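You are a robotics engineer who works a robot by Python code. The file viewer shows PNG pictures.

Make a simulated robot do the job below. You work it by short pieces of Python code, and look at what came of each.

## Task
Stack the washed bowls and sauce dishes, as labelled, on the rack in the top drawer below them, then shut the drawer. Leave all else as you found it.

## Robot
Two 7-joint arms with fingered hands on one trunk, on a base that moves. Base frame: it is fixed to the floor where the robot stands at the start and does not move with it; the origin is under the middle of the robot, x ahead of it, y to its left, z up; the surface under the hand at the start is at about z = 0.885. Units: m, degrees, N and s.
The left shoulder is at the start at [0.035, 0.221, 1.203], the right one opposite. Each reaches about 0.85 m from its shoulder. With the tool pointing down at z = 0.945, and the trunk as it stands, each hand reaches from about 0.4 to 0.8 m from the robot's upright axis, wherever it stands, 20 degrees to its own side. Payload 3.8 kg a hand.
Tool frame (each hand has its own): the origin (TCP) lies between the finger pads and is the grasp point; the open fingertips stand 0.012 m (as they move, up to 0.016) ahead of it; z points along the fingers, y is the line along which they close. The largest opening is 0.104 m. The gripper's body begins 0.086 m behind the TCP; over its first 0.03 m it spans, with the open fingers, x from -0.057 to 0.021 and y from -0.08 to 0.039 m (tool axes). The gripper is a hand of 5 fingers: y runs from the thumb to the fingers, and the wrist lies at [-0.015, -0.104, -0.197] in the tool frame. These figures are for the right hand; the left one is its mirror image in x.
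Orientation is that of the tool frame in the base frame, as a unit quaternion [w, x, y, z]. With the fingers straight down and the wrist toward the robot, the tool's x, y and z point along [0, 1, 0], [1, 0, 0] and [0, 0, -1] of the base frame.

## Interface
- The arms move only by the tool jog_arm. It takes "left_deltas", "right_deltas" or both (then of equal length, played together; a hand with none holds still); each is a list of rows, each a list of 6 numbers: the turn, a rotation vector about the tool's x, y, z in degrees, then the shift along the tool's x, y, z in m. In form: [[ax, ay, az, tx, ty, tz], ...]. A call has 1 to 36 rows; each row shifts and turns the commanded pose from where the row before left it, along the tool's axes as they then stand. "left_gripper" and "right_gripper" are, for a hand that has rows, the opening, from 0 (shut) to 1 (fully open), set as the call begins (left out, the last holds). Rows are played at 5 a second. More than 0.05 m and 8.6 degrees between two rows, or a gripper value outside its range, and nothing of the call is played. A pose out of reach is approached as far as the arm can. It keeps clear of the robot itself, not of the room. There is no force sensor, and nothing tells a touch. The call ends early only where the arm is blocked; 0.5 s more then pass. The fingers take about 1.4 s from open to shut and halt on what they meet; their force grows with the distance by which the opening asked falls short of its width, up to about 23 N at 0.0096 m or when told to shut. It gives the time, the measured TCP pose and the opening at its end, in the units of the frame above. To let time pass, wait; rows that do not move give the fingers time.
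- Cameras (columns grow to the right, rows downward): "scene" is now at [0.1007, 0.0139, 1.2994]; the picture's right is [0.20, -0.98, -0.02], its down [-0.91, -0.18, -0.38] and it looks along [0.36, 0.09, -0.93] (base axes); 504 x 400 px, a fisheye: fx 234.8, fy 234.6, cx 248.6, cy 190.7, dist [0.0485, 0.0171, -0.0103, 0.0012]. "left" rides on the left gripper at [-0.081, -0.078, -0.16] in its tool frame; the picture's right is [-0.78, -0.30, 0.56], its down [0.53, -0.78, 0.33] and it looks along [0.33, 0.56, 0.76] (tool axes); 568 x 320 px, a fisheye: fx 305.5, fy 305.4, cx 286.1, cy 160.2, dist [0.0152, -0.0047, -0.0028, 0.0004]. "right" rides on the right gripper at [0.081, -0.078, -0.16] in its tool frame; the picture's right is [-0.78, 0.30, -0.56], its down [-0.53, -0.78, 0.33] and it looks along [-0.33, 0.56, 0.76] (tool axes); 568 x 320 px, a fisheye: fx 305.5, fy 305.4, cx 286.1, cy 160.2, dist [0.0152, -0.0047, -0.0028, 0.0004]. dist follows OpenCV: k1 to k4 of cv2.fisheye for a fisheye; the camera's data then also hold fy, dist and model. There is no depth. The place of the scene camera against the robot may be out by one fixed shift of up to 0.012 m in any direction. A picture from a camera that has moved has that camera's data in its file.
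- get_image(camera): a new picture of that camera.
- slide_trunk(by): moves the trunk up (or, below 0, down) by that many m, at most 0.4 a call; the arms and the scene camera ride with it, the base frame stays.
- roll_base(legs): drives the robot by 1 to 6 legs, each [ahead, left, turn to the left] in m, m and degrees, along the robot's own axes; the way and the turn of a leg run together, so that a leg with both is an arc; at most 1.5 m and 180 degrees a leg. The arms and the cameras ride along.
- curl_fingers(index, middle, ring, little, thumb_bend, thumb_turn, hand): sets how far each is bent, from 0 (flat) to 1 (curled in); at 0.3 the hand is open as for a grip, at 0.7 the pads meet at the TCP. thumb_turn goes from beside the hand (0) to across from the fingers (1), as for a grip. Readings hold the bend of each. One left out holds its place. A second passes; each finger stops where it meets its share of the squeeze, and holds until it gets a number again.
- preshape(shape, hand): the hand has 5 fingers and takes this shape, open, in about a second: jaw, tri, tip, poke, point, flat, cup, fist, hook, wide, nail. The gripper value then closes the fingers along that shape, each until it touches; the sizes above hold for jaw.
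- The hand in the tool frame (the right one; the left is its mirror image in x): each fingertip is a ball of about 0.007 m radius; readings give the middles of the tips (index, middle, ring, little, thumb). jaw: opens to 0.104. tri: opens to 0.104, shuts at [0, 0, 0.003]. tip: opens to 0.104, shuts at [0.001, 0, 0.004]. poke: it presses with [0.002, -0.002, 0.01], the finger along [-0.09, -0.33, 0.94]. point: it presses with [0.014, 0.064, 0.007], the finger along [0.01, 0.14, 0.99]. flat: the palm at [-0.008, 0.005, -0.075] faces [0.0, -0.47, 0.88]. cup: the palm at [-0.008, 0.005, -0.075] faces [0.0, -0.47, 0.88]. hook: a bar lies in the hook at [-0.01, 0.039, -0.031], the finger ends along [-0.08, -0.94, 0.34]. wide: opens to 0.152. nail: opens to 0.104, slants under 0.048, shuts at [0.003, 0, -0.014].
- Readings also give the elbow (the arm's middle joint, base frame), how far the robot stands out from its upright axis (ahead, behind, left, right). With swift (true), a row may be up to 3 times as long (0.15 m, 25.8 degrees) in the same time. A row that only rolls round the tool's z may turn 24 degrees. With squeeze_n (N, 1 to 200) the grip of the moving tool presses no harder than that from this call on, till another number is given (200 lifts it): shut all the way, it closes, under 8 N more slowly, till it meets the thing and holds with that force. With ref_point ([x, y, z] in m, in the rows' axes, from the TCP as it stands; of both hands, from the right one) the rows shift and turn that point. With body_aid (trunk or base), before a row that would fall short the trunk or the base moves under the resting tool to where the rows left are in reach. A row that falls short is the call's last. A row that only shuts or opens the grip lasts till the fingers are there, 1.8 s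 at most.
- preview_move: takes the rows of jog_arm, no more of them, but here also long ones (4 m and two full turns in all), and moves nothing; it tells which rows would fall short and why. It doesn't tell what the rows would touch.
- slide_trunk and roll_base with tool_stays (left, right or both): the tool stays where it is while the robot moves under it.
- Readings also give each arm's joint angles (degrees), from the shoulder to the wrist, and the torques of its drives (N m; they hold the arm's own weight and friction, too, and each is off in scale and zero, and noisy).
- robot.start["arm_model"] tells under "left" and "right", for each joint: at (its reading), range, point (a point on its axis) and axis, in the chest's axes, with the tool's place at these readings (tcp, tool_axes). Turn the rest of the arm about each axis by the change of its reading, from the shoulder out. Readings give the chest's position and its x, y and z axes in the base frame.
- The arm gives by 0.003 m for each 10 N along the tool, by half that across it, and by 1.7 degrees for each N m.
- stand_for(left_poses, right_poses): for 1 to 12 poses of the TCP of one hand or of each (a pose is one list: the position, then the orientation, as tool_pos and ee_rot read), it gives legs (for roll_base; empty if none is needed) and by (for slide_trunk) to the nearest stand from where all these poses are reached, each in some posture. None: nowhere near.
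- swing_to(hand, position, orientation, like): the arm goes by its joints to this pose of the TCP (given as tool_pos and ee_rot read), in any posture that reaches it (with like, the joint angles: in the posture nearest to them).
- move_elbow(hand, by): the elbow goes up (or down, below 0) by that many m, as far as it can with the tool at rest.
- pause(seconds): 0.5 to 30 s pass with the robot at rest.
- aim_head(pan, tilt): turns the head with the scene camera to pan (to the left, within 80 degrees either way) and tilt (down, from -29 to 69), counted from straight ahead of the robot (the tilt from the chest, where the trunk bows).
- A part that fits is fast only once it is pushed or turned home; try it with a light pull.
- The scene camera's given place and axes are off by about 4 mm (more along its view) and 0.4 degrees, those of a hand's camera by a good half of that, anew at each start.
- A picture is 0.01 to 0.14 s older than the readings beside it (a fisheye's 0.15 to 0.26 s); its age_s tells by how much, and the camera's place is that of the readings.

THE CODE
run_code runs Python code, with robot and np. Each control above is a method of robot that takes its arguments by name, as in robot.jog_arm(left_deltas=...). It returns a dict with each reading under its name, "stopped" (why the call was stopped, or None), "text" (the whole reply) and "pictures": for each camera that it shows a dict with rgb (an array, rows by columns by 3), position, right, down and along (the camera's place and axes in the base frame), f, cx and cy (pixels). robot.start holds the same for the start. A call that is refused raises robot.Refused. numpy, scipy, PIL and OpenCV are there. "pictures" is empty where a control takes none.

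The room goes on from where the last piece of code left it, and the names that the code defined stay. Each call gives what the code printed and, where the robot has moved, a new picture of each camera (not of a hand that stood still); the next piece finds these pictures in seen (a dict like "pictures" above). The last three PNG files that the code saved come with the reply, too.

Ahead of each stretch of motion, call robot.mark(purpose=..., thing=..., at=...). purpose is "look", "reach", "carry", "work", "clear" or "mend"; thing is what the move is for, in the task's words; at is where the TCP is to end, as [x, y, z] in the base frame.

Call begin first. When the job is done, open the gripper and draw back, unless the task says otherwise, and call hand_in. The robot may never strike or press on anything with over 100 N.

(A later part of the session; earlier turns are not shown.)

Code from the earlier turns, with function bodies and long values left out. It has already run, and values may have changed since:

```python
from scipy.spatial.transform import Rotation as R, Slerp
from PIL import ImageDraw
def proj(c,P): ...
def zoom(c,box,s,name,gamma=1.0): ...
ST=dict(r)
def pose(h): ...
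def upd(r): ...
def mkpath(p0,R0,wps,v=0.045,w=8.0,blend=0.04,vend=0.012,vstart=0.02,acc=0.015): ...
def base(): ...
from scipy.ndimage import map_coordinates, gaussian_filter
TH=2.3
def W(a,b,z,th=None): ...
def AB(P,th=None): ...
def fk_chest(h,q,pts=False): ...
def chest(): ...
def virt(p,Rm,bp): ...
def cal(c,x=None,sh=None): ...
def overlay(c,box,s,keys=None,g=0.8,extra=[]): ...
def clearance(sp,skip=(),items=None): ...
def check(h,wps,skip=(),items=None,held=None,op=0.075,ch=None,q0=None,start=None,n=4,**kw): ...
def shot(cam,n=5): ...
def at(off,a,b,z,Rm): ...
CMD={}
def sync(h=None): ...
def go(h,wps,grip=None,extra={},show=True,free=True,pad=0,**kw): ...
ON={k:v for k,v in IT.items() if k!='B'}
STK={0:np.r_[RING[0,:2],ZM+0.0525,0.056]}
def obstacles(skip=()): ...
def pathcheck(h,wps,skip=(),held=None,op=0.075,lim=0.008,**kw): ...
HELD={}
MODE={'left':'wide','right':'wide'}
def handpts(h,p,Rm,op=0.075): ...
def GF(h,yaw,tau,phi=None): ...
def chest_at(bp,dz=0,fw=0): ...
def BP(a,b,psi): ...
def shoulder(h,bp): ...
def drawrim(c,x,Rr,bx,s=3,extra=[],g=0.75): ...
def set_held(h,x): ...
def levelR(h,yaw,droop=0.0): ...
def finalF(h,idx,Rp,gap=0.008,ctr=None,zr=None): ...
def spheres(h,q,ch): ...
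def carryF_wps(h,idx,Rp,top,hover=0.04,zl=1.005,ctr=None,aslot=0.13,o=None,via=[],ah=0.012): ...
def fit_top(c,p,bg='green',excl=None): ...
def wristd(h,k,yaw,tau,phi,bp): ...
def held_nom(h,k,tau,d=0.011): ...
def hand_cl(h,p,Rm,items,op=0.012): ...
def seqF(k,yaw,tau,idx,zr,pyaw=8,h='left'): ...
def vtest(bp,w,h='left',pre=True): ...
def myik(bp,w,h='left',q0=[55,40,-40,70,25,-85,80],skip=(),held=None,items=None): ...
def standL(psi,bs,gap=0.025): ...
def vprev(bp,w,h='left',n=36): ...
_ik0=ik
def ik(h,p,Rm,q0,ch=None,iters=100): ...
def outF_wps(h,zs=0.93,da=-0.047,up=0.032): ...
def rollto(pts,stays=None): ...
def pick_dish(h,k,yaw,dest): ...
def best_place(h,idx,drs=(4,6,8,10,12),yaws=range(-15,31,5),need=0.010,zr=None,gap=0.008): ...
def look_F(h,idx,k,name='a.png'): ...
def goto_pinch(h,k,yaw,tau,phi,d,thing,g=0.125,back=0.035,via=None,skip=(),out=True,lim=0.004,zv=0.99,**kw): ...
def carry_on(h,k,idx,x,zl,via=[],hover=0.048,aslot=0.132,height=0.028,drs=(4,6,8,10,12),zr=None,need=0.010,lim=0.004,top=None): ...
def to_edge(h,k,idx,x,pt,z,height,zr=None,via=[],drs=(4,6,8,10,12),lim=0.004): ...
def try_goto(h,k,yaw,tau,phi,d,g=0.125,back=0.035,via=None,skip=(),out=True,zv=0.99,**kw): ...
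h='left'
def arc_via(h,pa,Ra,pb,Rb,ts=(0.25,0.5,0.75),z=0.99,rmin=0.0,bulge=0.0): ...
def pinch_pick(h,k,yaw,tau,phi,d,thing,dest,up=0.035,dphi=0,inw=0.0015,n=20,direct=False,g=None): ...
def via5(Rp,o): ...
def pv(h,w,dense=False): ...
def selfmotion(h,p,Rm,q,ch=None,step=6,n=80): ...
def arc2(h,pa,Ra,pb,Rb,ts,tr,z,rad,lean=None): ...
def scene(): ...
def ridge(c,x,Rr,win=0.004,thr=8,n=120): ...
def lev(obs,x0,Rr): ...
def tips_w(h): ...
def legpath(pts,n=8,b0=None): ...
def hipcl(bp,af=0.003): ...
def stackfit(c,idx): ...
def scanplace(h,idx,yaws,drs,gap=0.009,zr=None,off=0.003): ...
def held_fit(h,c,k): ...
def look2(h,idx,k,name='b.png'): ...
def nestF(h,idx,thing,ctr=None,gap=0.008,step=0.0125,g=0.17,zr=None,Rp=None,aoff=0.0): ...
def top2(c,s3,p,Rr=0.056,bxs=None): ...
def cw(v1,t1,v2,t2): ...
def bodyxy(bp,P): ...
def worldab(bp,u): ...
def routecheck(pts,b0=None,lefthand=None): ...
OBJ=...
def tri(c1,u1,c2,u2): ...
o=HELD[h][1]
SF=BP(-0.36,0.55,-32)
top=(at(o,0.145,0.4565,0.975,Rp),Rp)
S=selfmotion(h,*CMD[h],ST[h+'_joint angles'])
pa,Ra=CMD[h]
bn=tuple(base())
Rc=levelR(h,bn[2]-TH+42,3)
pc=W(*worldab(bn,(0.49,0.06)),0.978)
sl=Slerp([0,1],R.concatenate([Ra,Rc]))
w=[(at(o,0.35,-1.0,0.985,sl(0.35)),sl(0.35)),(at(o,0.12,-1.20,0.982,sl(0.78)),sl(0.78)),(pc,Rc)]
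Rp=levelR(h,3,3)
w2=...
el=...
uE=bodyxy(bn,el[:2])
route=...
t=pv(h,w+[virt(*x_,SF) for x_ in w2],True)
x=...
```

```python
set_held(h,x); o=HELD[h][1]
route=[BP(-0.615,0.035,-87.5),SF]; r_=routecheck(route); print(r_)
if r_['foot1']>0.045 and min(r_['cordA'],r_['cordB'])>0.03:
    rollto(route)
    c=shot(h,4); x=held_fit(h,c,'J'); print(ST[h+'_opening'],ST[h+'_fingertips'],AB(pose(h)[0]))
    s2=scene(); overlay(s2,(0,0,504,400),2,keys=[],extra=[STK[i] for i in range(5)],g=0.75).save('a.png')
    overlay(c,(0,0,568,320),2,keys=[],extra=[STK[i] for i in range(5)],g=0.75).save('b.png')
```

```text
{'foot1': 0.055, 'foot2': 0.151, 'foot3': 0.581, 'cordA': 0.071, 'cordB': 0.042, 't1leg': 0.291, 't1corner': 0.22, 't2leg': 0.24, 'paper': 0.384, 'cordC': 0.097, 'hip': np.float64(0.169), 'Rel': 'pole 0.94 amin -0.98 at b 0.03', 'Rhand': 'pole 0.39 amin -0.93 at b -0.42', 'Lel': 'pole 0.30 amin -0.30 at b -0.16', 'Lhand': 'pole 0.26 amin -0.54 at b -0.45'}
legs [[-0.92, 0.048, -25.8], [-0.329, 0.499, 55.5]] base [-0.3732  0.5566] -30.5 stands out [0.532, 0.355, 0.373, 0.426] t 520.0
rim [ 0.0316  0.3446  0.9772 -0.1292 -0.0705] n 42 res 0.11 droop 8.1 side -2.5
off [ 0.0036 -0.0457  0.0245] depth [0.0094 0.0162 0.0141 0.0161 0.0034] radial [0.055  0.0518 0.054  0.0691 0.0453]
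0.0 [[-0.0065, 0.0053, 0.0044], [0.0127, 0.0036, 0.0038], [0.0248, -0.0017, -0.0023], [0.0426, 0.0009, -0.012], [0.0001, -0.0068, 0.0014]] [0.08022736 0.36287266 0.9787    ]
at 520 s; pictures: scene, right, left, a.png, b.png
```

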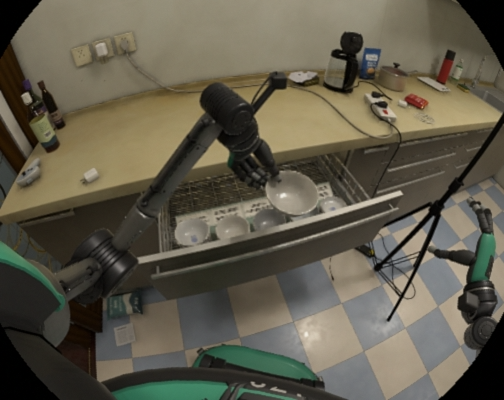

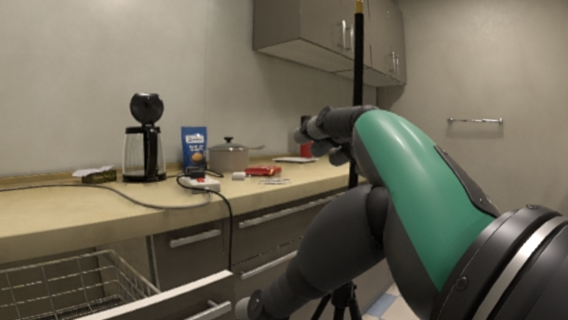

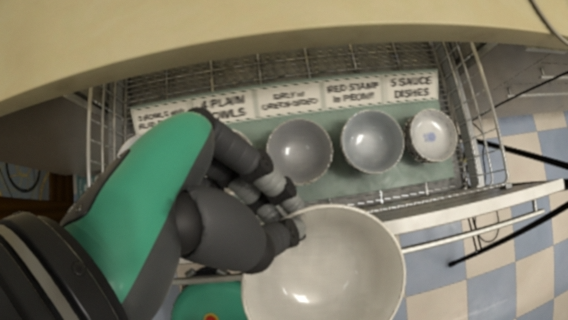

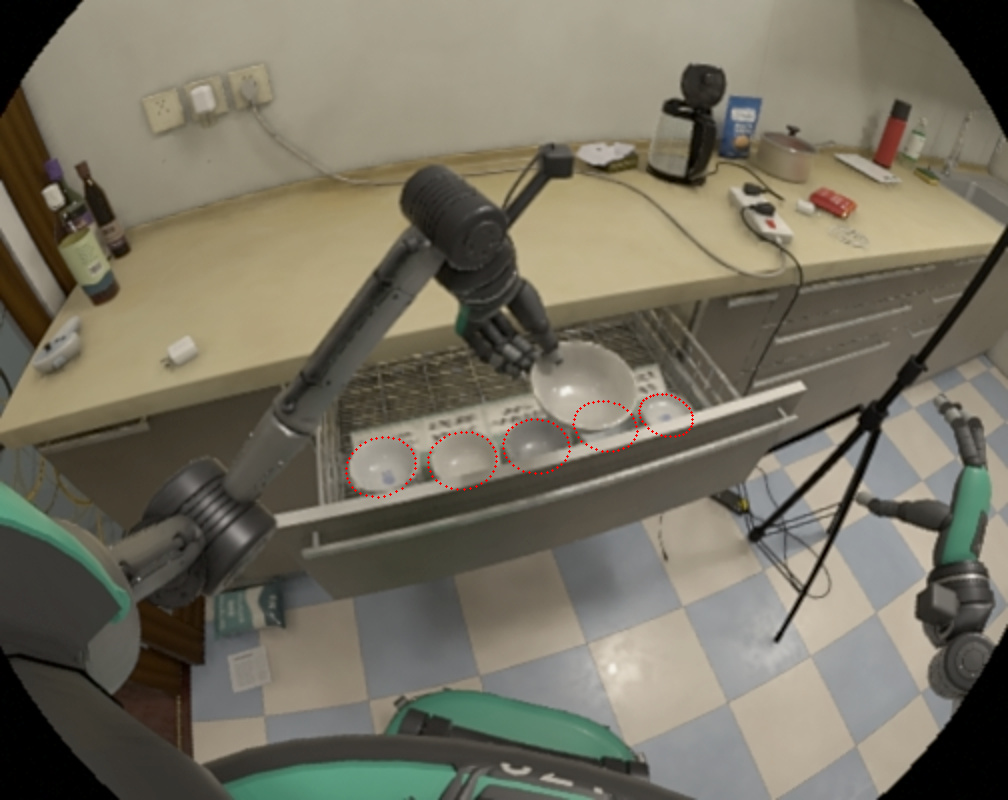

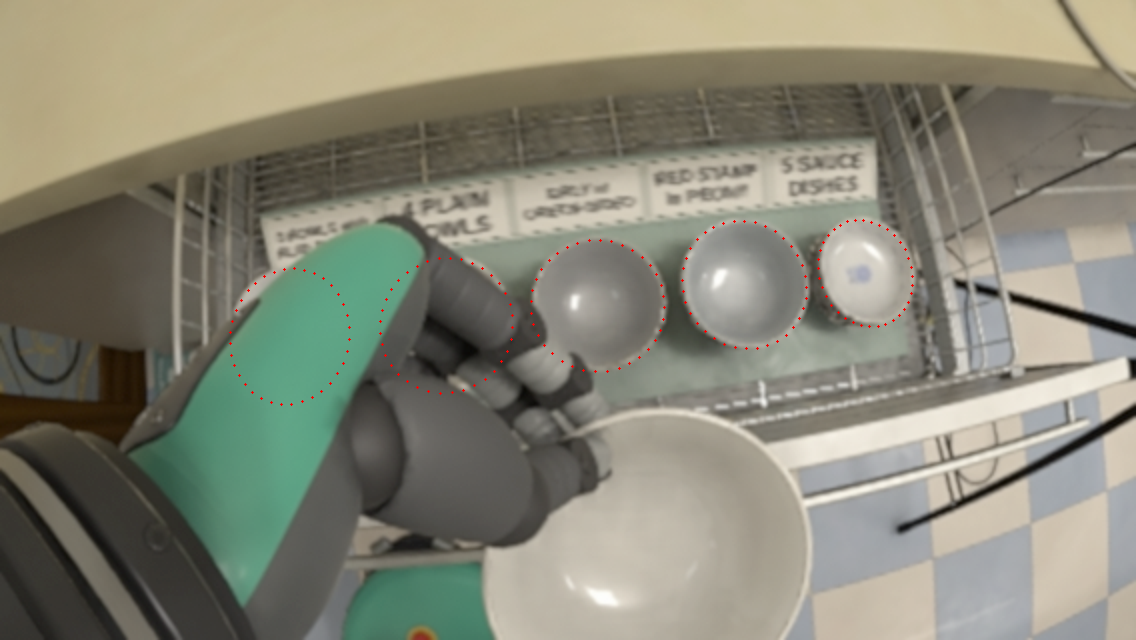

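```python
set_held(h,x); o=HELD[h][1]
scanplace(h,1,(0,5,10,15),(5,7,9),off=0.003)
Rp=levelR(h,7,7)
w=[(at(o,0.125,0.44,0.935,Rp),Rp),(at(o,0.132,0.4565,0.86,Rp),Rp),(at(o,0.134,0.4565,0.772,Rp),Rp),(at(o,0.15,0.4565,0.747,Rp),Rp,0.03)]
t=pv(h,w+[(finalF(h,1,Rp,0.009)[0],Rp)],True); print(t)
q=np.array(ST[h+'_joint angles']); worst={}
for pp,RR in mkpath(*CMD[h],w+[(finalF(h,1,Rp,0.009)[0],Rp)]):
    q,e,_=_ik0(h,pp,RR,q,chest(),100)
    for k_,v in clearance(spheres(h,q,chest())[7:]).items(): worst[k_]=min(worst.get(k_,9),v[0])
print(q.round(),sorted([(round(v,3),k_) for k_,v in worst.items()])[:3])
robot.mark(purpose='carry',thing='last plain bowl',at=[float(v) for v in finalF(h,1,Rp,0.009)[0]])
if t.startswith('every') and min(worst.values())>0.01 and pathcheck(h,w,held=(o,0.056,0.0525),op=0.008,lim=0.004) and go(h,w):
    c,x2=look2(h,1,'J'); print(fit_top(c,STK[2]),STK[2],'elbow',AB(np.array(ST['left_elbow'])).round(3))
```

```text
5 0.7059 0:0.021co3 5:0.021s028 10:0.015s028 15:0.006s022
7 0.7042 0:0.025co3 5:0.021s028 10:0.015s028 15:0.006s022
9 0.7024 0:0.026co31 5:0.022s028 10:0.016s028 15:0.006s022
every row is in reach
[ 25.  25. -19.  69.  38. -57.  58.] [(np.float64(0.056), 'panel'), (np.float64(0.086), 'handle'), (np.float64(0.105), 'counter')]
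every row is in reach ([('stack1', (0.007, 54, 9)), ('stack0', (0.019, 28, 9)), ('panel', (0.023, 48, 6)), ('counter', (0.024, 37, 8))], np.float64(0.0001), array([ 27.,  40., -35.,  84.,  46., -56.,  76.]))
left rows 10 at [0.2017 0.4736 0.7466] err [ 0.002   0.0015 -0.0005] rot 0.2 open 0.0 q [20.0, 27.5, -17.0, 83.2, 36.1, -63.7, 64.2] t 522.5
rim [ 0.1504  0.4588  0.7467 -0.1147 -0.0082] n 45 res 0.04 droop 6.6 side 0.3
off [ 0.0048 -0.0471  0.0246] depth [0.0094 0.0161 0.0139 0.0158 0.0034] radial [0.0565 0.053  0.0547 0.0694 0.0466]
0.0 [[-0.0065, 0.0053, 0.0044], [0.0127, 0.0036, 0.0038], [0.0248, -0.0017, -0.0023], [0.0426, 0.0009, -0.012], [0.0001, -0.0068, 0.0014]]
top [ 0.1786  0.3295  0.6717 -0.027  -0.0275] 103 res 0.20 tilt 2.2
[ 0.17863928  0.32948543  0.6717206  -0.0269756  -0.02745913] [0.17693882 0.32940905 0.67165446 0.056     ] elbow [-0.087  0.791  0.958]
at 523 s; pictures: scene, left, b.png
```

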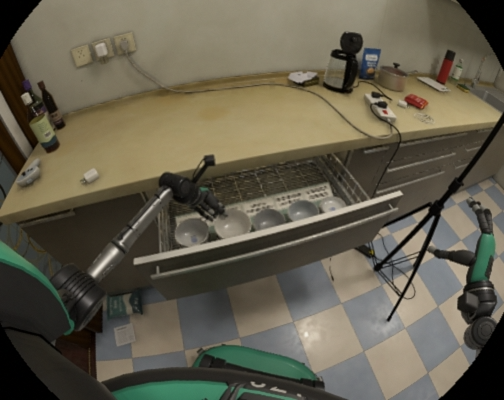

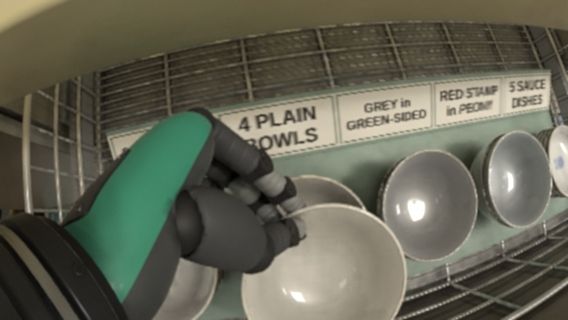

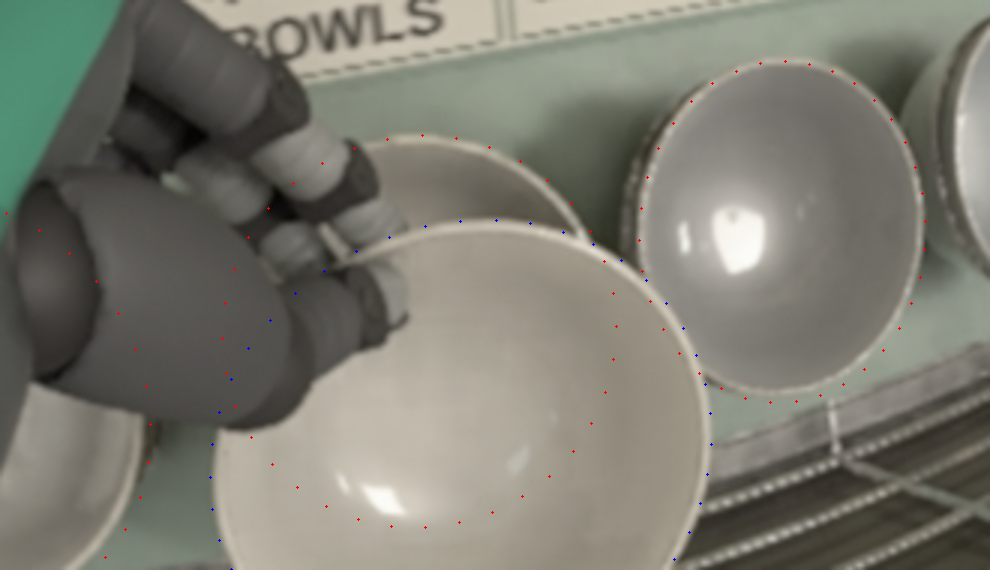

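```python
set_held(h,x2); scanplace(h,1,(0,3,6),(4,5,6),off=0.002)
Rp=levelR(h,4,5.5)
ok=nestF(h,1,'last plain bowl',ctr=np.array([0.1728,0.4572]),g=0.21,gap=0.009,step=0.0135,Rp=Rp,aoff=0.006)
```

```text
4 0.7066 0:0.016co4 3:0.018co0 6:0.019co0
5 0.7057 0:0.019co3 3:0.022co0 6:0.022s028
6 0.7048 0:0.021co3 3:0.025co0 6:0.023s028
rim z 0.7053, above seat 0.0068
every row is in reach ([('stack0', (0.015, 28, 0)), ('counter', (0.018, 39, 1)), ('cab', (0.027, 37, 4)), ('label', (0.06, 25, 4))], np.float64(0.0), array([ 31.,  30., -31.,  66.,  48., -53.,  59.]))
left rows 6 at [0.2239 0.4686 0.7027] err [ 0.0003  0.0004 -0.0015] rot 0.4 open 0.0 q [27.2, 23.8, -19.1, 66.2, 39.7, -57.8, 53.5] t 524.2
dtorque [ 1.7 -0.8 -0.6 -0.5  0.1 -0.1 -0. ] tips z [0.6998 0.6925 0.6943 0.6926 0.7047]
left opening 0.0324 tips [[-0.0063, 0.023, 0.0039], [0.01, 0.0239, 0.0033], [0.0271, 0.0229, 0.0003], [0.0415, 0.0254, -0.0123], [-0.0003, -0.0239, 0.0037]] t 525.8
top [ 0.178   0.458   0.6975  0.0497 -0.0223] 62 res 0.11 tilt 3.1
model [0.1728 0.4572 0.6985 0.056 ]
off [ 0.0068 -0.0385  0.0265] depth [ 0.0021  0.0098  0.0152  0.0133 -0.0149] radial [0.0668 0.0659 0.0681 0.0813 0.0237]
at 526 s; pictures: scene, left, a.png
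```

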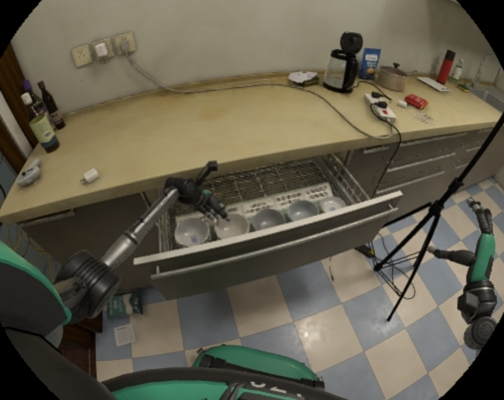

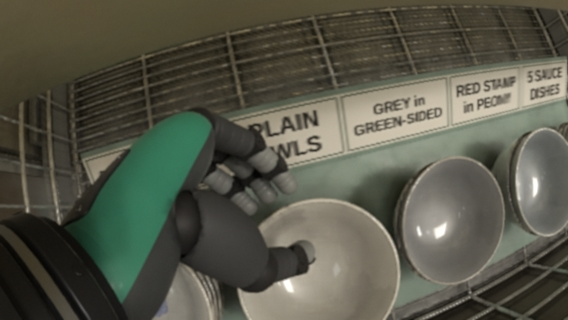

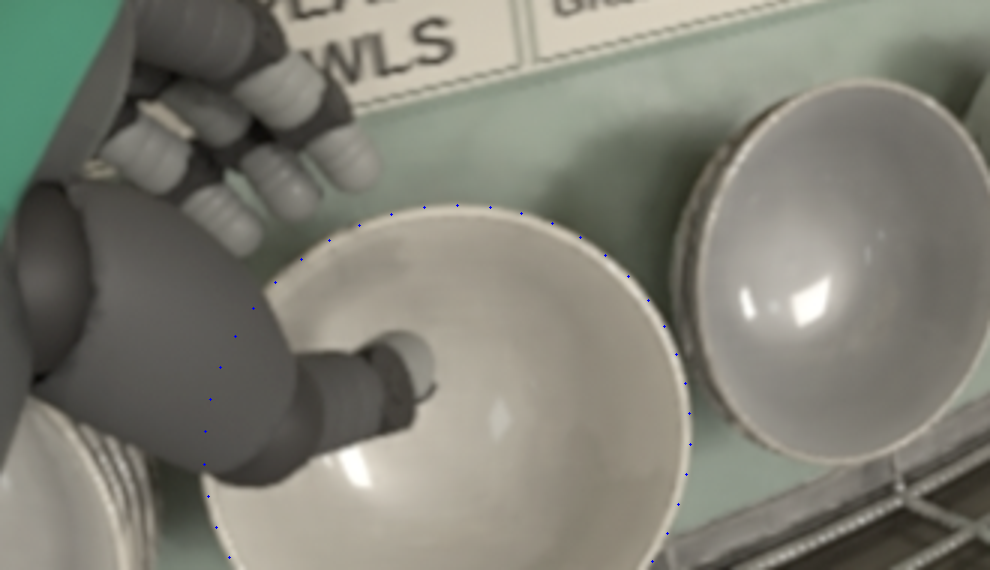

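```python
STK[1]=np.array([0.1765,0.4575,0.6985,0.056]); ON.clear()
sync('right'); MODE['right']='pinch'; pR,RR0=CMD['right']; print(AB(pR).round(3),AB(RR0.apply([0,0,1])).round(2),AB(RR0.apply([0,1,0])).round(2),ST['right_joint angles'])
Rpush=GF('right',0,0,-45); bpush=0.32; zpush=0.772
wR=[(W(-0.085,0.25,0.81),Rpush),(W(-0.04,bpush,zpush),Rpush,0.03)]
wP=[(W(0.28,bpush,zpush),Rpush)]
print(pv('right',wR+wP,True)); print(check('right',wR,op=0.008,start=CMD['right']))
q=np.array(ST['right_joint angles'])
for pp,R2 in mkpath(pR,RR0,wR+wP): q,e,_=_ik0('right',pp,R2,q,chest(),100)
print(q.round(),e,hand_cl('right',*wP[0],{},0.007)[:3])
hp=handpts('right',*wP[0],0.007); print([(AB(p_).round(3)[[0,2]].tolist(),r_) for p_,r_ in hp[:5]])
wo=outF_wps(h,up=0.018,zs=0.90); wo[0]=(wo[0][0]+W(-0.004,0,0),)+wo[0][1:]; wo=wo+[(W(0.15,0.465,0.985),wo[-1][1])]
print(pathcheck(h,wo,skip=('stack1',),op=0.024))
```

```text
[-0.163  0.049  0.984] [ 0.9  -0.19 -0.4 ] [ 0.18 -0.67  0.72] [-35.8, 26.6, 17.9, 129.9, 90.8, 9.1, -25.2]
right hand would fall short: row 18, 19 (row 18: the arm is stretched; short by 0.007 m and 0.0 degrees; the last pose is in reach with the trunk move
([('handle', (0.026, 14, 10)), ('panel', (0.055, 14, 10)), ('frontrail', (0.09, 13, 10)), ('railR', (0.249, 28, 4))], np.float64(0.0002), array([-15.,  23., -28., 106.,  34.,   5., -24.]))
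[  60.  -19. -102.    4.   81.   26.    4.] 0.03814944276040917 [(-0.032, 'panel', 4), (0.006, 'counter', 13), (0.015, 'handle', 4)]
[([0.288, 0.774], 0.0075), ([0.288, 0.786], 0.008), ([0.284, 0.811], 0.009), ([0.264, 0.827], 0.011), ([0.249, 0.84], 0.013)]
every row is in reach ([('stack0', (0.017, 28, 1)), ('counter', (0.018, 39, 0)), ('cab', (0.035, 37, 0)), ('panel', (0.07, 10, 0))], np.float64(0.0001), array([ 36.,  45., -21., 113.,  55., -91.,  85.]))
True
at 526 s; pictures: scene
```

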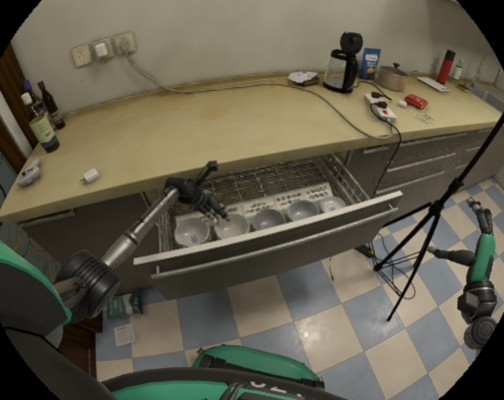

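```python
def face(Rm,p,zb=0.799):
    """foremost a of the closed hand at the height of the handle bar"""
    hp=handpts('left',p,Rm,0.007); best=-9
    for i0,n in ((0,5),(5,5),(10,5)):
        for i in range(i0,i0+n-1):
            for t in np.linspace(0,1,12):
                c_=AB(hp[i][0]*(1-t)+hp[i+1][0]*t); r_=hp[i][1]*(1-t)+hp[i+1][1]*t+0.005; dz=abs(c_[2]-zb)
                if dz<r_: best=max(best,c_[0]+np.sqrt(r_**2-dz**2)-0.005)
    return best
for bpush in (0.36,0.42):
  for ph0 in (-5,-15):
    R0_=GF(h,0,0,ph0); R1_=GF(h,0,0,-45); Rmid=GF(h,0,0,-40)
    wA=[(W(0.02,0.44,0.945),GF(h,0,8,12)),(W(-0.055,bpush+0.01,0.87),GF(h,0,0,ph0+3)),(W(-0.055,bpush,0.77),R0_,0.035)]
    wP=[(W(0.16,bpush,0.771),Rmid),(W(0.279,bpush,0.772),R1_)]
    q=np.array(ST[h+'_joint angles'])
    for pp,R2 in mkpath(*CMD[h],wo+wA): q,e,_=_ik0(h,pp,R2,q,chest(),100)
    q1=q.copy()
    for pp,R2 in mkpath(*wA[-1][:2],wP): q,e,_=_ik0(h,pp,R2,q,chest(),100)
    print(bpush,ph0,pv(h,wo+wA+wP,True)[:140],q1.round(),q.round(),round(e,4),check(h,wo+wA,items=obstacles(('stack1',)),op=0.015,start=CMD[h])[0])
for ph,z_ in ((-5,0.77),(-15,0.77),(-30,0.771),(-40,0.771),(-45,0.772)): print(ph,round(face(GF(h,0,0,ph),W(0,0.4,z_)),4))
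print([x_ for x_ in hand_cl(h,W(0.279,0.4,0.772),GF(h,0,0,-45),{},0.007) if x_[1] in('counter','cab')])
```

```text
0.36 -5 every row is in reach [  54.   15.  -96.  102.   12. -106.  119.] [  63.    8. -108.   46.  -12.  -75.  127.] 0.0 [('stack0', (0.016, 28, 1)), ('counter', (0.018, 39, 0)), ('handle', (0.018, 20, 17)), ('cab', (0.035, 37, 0))]
0.36 -15 every row is in reach [  67.    7. -114.   99.   21. -108.  135.] [  70.    4. -126.   46.    4.  -76.  134.] 0.0 [('stack0', (0.016, 28, 1)), ('counter', (0.018, 39, 0)), ('handle', (0.024, 15, 18)), ('cab', (0.034, 37, 0))]
0.42 -5 every row is in reach [  53.   25.  -99.  113.    9. -107.  121.] [  63.   21. -108.   63.  -15.  -80.  128.] 0.0 [('stack0', (0.016, 28, 1)), ('counter', (0.018, 39, 0)), ('handle', (0.018, 20, 17)), ('cab', (0.035, 37, 0))]
0.42 -15 every row is in reach [  71.   14. -121.  111.   21. -110.  142.] [  75.   14. -133.   63.    4.  -81.  140.] 0.0 [('stack0', (0.016, 28, 1)), ('counter', (0.018, 39, 0)), ('handle', (0.024, 15, 18)), ('cab', (0.034, 37, 0))]
-5 0.0366
-15 0.0312
-30 0.0216
-40 0.0167
-45 0.0146
[(0.006, 'counter', 8), (0.025, 'cab', 6)]
at 526 s; pictures: scene
```

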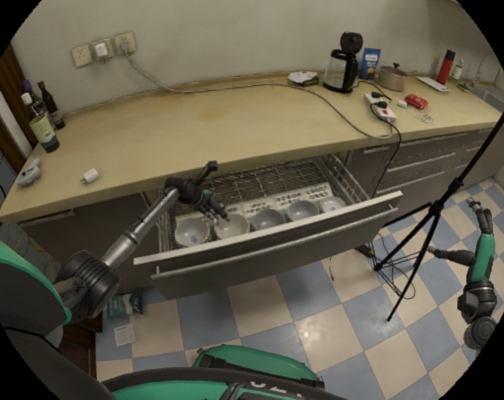

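```python
wo=outF_wps(h,up=0.018,zs=0.86); wo[0]=(wo[0][0]+W(-0.004,0,0),)+wo[0][1:]; wo=wo+[(W(0.115,0.455,0.93),GF(h,3,16,24))]
robot.mark(purpose='clear',thing='last plain bowl',at=[float(v) for v in wo[-1][0]])
if pathcheck(h,wo,skip=('stack1',),op=0.024) and go(h,wo,vend=0.025):
    c=shot(h,6); s2=scene()
    zoom(c,(60,40,520,240),2,'a.png',0.7); zoom(s2,(160,170,370,260),5,'b.png',0.7)
    for i in (1,2,3,4): print(i,STK[i].round(4),end=' '); fit_top(c,STK[i])
```

```text
every row is in reach ([('counter', (0.018, 39, 0)), ('stack0', (0.018, 30, 1)), ('cab', (0.034, 37, 0)), ('panel', (0.069, 10, 0))], np.float64(0.0001), array([ 38.,  41., -33., 113.,  45., -98.,  82.]))
left rows 8 at [0.1143 0.4564 0.9303] err [-0.0007  0.0014  0.0003] rot 0.3 open 0.0324 q [32.1, 32.2, -23.5, 113.6, 36.6, -103.7, 75.6] t 527.8
1 [0.1765 0.4575 0.6985 0.056 ] top [ 0.1755  0.4595  0.6934 -0.1251  0.1569] 62 res 0.20 tilt 11.6
2 [0.1769 0.3294 0.6717 0.056 ] top [ 0.1769  0.3303  0.6785 -0.0787 -0.1419] 50 res 0.09 tilt 9.3
3 [0.1778 0.2018 0.678  0.056 ] top [ 0.1768  0.2034  0.6819 -0.0433 -0.0358] 88 res 0.12 tilt 3.2
4 [0.177  0.0737 0.662  0.0512]
at 528 s; pictures: scene, left, a.png, b.png
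```

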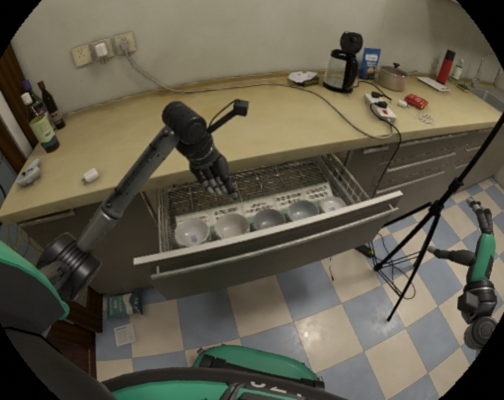

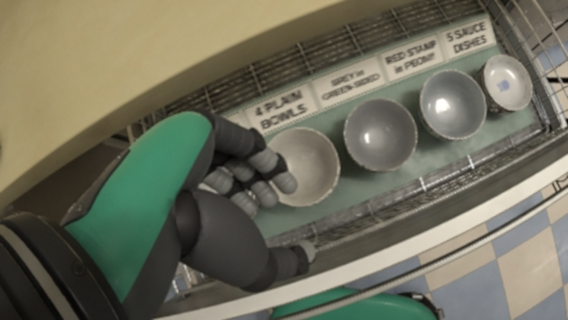

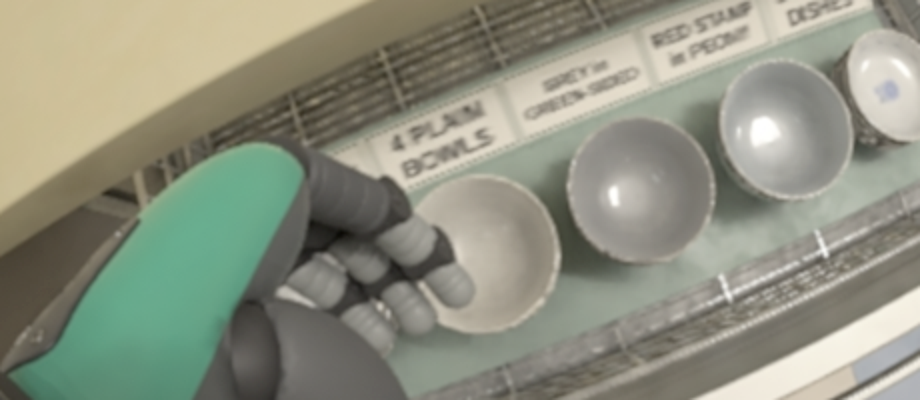

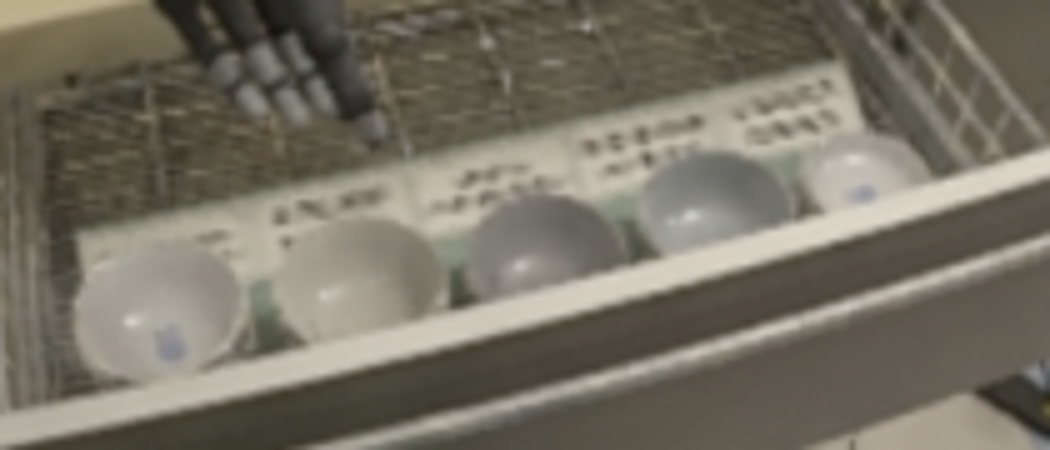

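```python
overlay(s2,(165,195,270,255),10,keys=[],extra=[STK[i] for i in range(5)],g=0.8).save('a.png')
overlay(s2,(245,180,350,240),10,keys=[],extra=[STK[i] for i in range(5)],g=0.8).save('b.png')
overlay(c,(250,40,550,220),4,keys=[],extra=[STK[i] for i in range(5)],g=0.75).save('c.png')
```

```text
at 528 s; pictures: a.png, b.png, c.png
```

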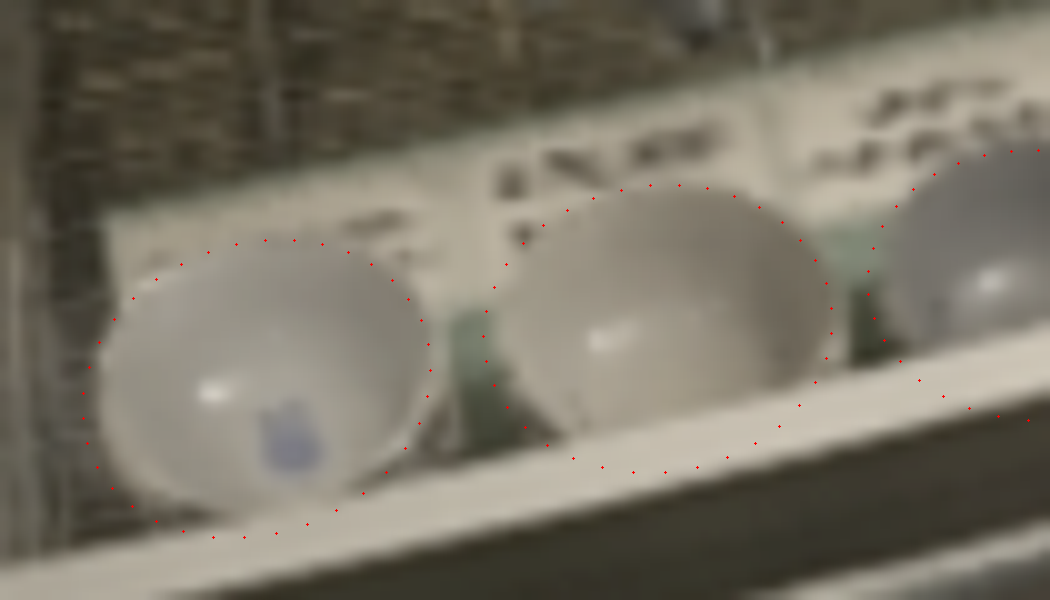

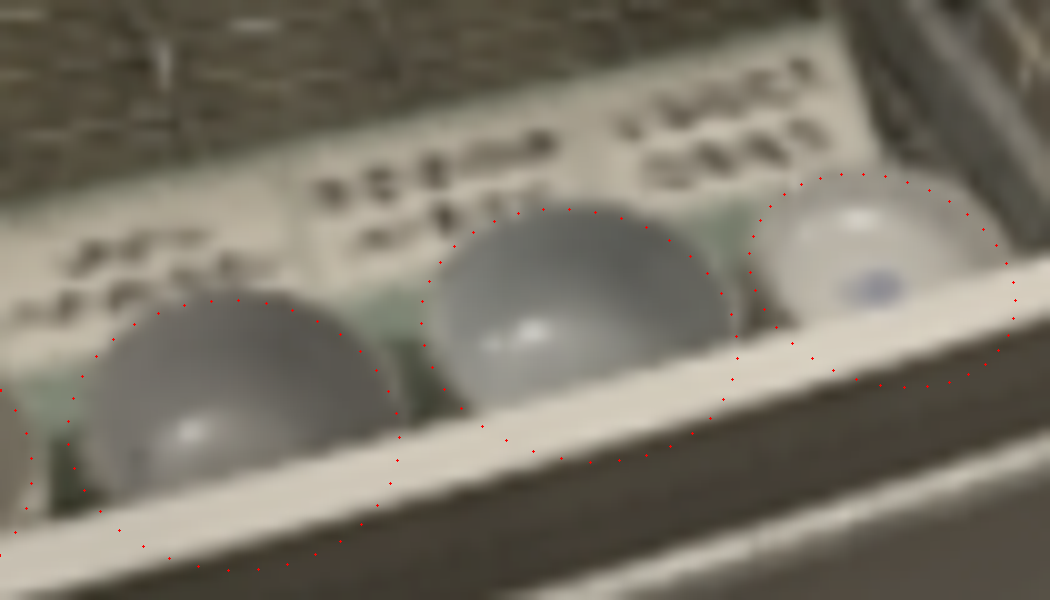

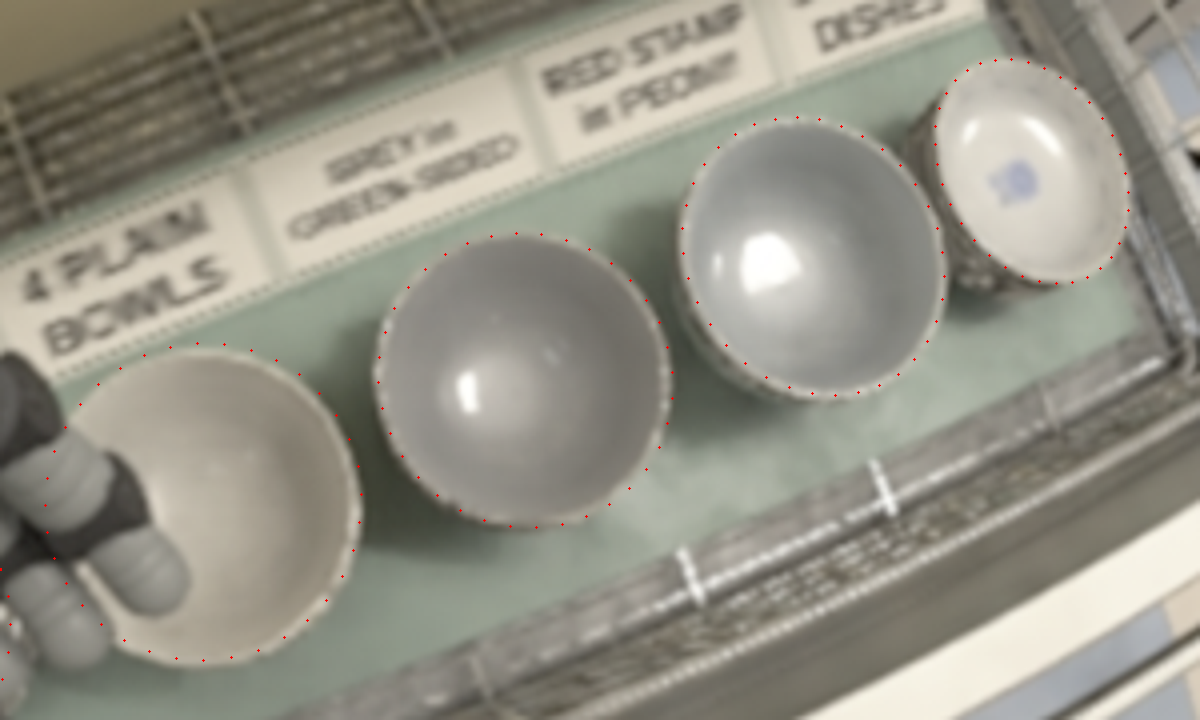

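```python
bpush=0.41; R0_=GF(h,0,0,-12)
wA=[(W(0.01,0.435,0.925),GF(h,0,6,6)),(W(-0.05,bpush+0.005,0.86),GF(h,0,0,-8)),(W(-0.05,bpush,0.769),R0_,0.035)]
wP=[(W(0.15,bpush,0.769),GF(h,0,0,-40)),(W(0.279,bpush,0.769),GF(h,0,0,-45))]
t=pv(h,wA+wP,True); print(t)
robot.mark(purpose='reach',thing='top drawer handle',at=[float(v) for v in wA[-1][0]])
if t.startswith('every') and pathcheck(h,wA,op=0.015,lim=0.008) and go(h,wA,grip=0.0,vstart=0.025,vend=0.012):
    c=shot(h,4); s2=scene(); print(ST[h+'_fingertips'],AB(np.array(ST['left_elbow'])).round(3),pv(h,wP,True))
    I=zoom(c,(0,0,568,320),2,'a.png',0.7); D=ImageDraw.Draw(I)
    for b_ in np.arange(0.0,0.7,0.02):
        for (a_,z_,col) in ((0.007,0.799,'red'),(0.032,0.832,'blue')):
            u,v=proj(cal(c),W(a_,b_,z_))*2+0.5; D.ellipse([u-2,v-2,u+2,v+2],fill=col)
    I.save('a.png')
```

```text
every row is in reach
every row is in reach ([('handle', (0.017, 15, 8)), ('panel', (0.046, 20, 7)), ('frontrail', (0.088, 14, 8)), ('counter', (0.141, 15, 0))], np.float64(0.0001), array([  25.,   20.,  -76.,  110.,  -24., -106.,   98.]))
left rows 9 at [-0.05    0.4095  0.7686] err [-0.     -0.0005 -0.0004] rot 0.1 open 0.0 q [61.0, 18.9, -108.8, 109.7, 11.9, -109.6, 129.9] t 530.3
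[[-0.004, 0.0072, 0.0037], [0.0115, 0.0032, 0.004], [0.0271, 0.0042, -0.0001], [0.0424, 0.006, -0.0121], [0.0003, -0.0021, 0.0002]] [1.000e-03 6.730e-01 1.036e+00] every row is in reach
at 533 s; pictures: scene, left, a.png
```

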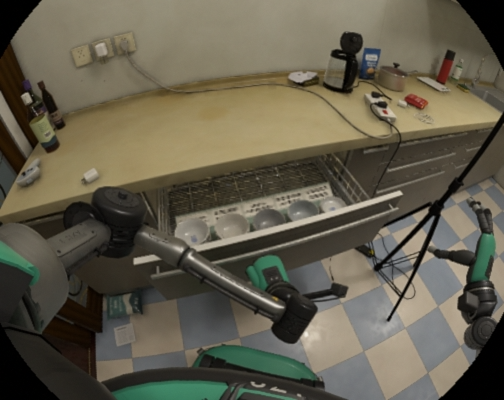

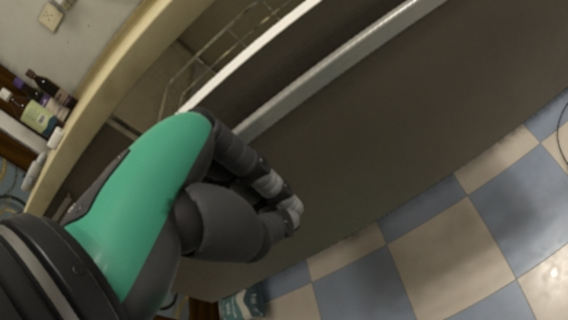

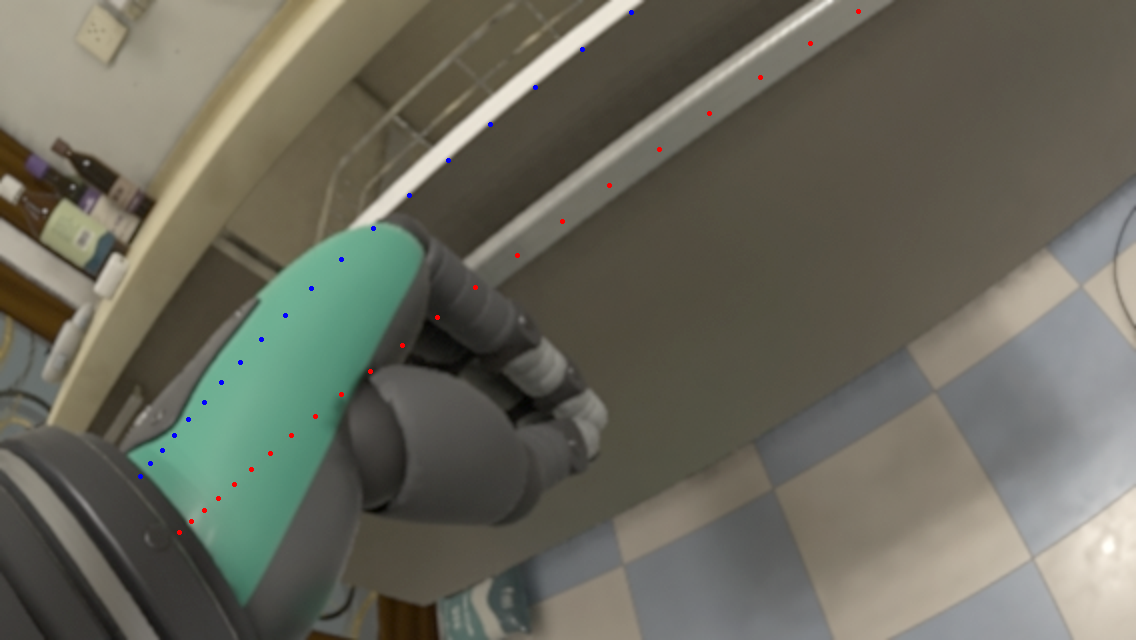

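```python
wP=[(W(-0.022,bpush,0.769),GF(h,0,0,-14),0.008),(W(0.15,bpush,0.7695),GF(h,0,0,-40),0.02),(W(0.24,bpush,0.770),GF(h,0,0,-45),0.02),(W(0.266,bpush,0.770),GF(h,0,0,-45),0.008)]
robot.mark(purpose='work',thing='top drawer',at=[float(v) for v in W(0.282,bpush,0.77)])
t0=np.array(ST[h+'_joint torques'])
ok=go(h,wP,free=False,vstart=0.008,vend=0.005,acc=0.003)
c=shot(h,4); s2=scene(); print(ST[h+'_fingertips'],ST[h+'_joint torques'])
def drawdrawer(c,name,off=0.0,s=2,box=(0,0,568,320)):
    I=zoom(c,box,s,name,0.7); D=ImageDraw.Draw(I)
    for b_ in np.arange(-0.06,0.73,0.02):
        for (a_,z_,col) in ((0.295-off,0.801,'red'),(0.32-off,0.832,'blue'),(0.277,0.838,'green'),(0.32-off,0.56,'blue')):
            u,v=(proj(cal(c),W(a_,b_,z_))-box[:2]+0.5)*s-0.5; D.ellipse([u-2,v-2,u+2,v+2],fill=col)
    I.save(name)
drawdrawer(c,'a.png'); zoom(s2,(120,130,400,270),4,'b.png',0.7)
```

```text
left rows 23 at [0.2665 0.4101 0.7706] err [0.0005 0.0001 0.0006] rot 0.2 open 0.0 q [68.5, 17.5, -118.8, 63.7, -6.4, -82.7, 132.3] t 539.0
[[-0.0087, 0.0048, 0.0045], [0.0104, 0.0011, 0.0026], [0.0271, 0.0042, -0.0001], [0.0424, 0.006, -0.0121], [0.0006, 0.001, 0.001]] [13.73, -0.32, 5.08, -0.51, -1.04, -0.82, 0.12]
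at 542 s; pictures: scene, left, a.png, b.png
```

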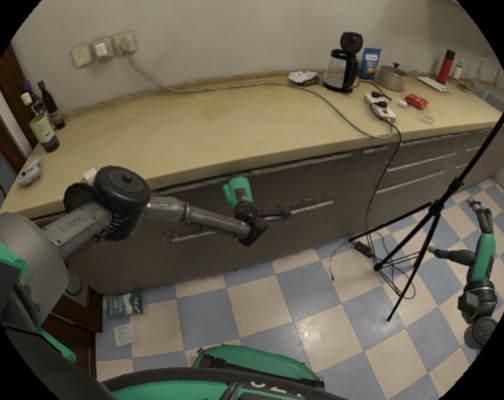

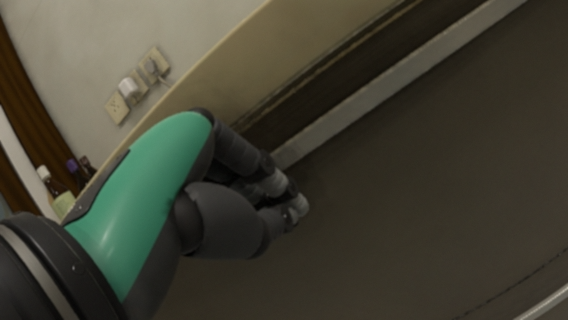

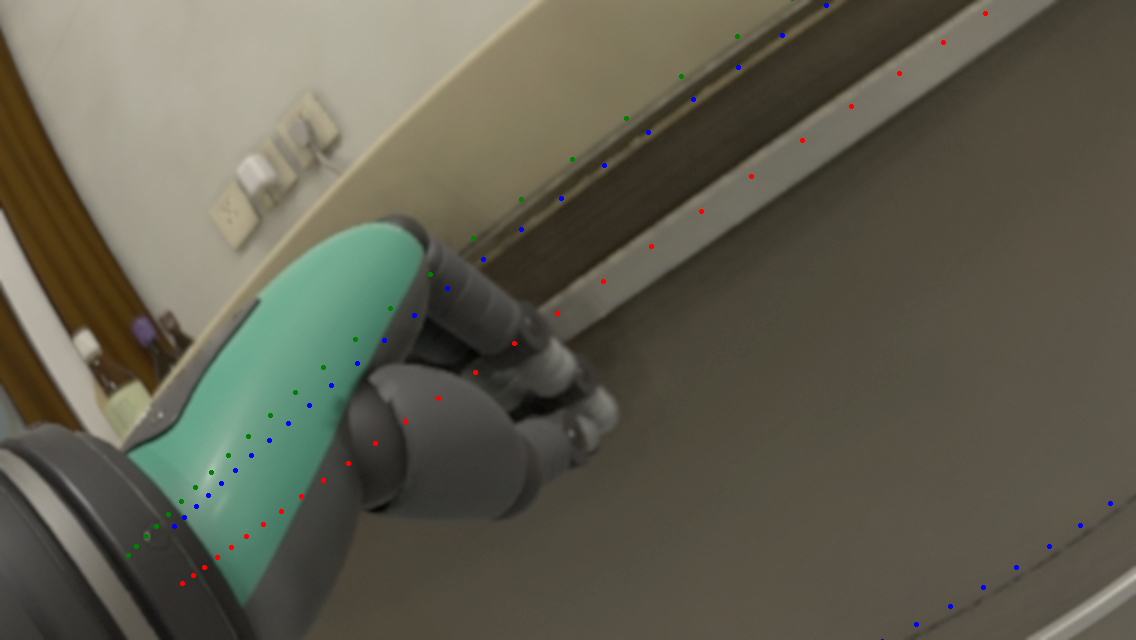

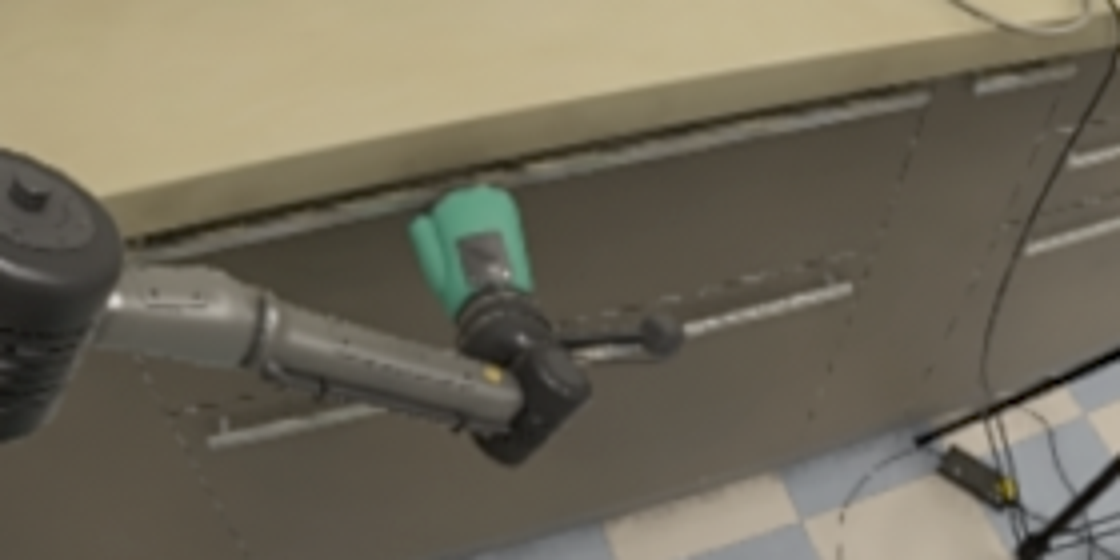

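```python
s3=scene(); print('change',np.abs(s3['rgb'].astype(float)-s2['rgb'])[140:240,160:360].mean())
zoom(s3,(290,135,400,215),10,'a.png',0.6)
c=shot(h,6); zoom(c,(428,220,568,320),7,'b.png',0.55)
# handle centre lines: this drawer and its right-hand neighbour, laid on the plane z=0.801
Lm=gaussian_filter(s3['rgb'].astype(float).mean(-1),0.5); aa=np.linspace(0.255,0.335,81)
for b0,b1 in ((0.12,0.22),(0.0,0.10),(-0.03,0.02),(-0.17,-0.13),(-0.27,-0.23)):
    A_,B_=np.meshgrid(aa,np.linspace(b0,b1,25)); uv=proj(s3,W(A_,B_,0.801)); pr=map_coordinates(Lm,[uv[...,1],uv[...,0]],order=3).mean(0)
    m=aa<0.312; i=np.argmax(pr[m]); w_=np.clip(pr-0.5*(pr[i]+pr[:10].mean()),0,None)*(np.abs(aa-aa[i])<0.016); print(b0,b1,'handle a %.4f'%((w_*aa).sum()/w_.sum()))
```

```text
change 0.32925
0.12 0.22 handle a 0.2930
0.0 0.1 handle a 0.2919
-0.03 0.02 handle a 0.2923
-0.17 -0.13 handle a 0.2951
-0.27 -0.23 handle a 0.2974
at 547 s; pictures: a.png, b.png
```

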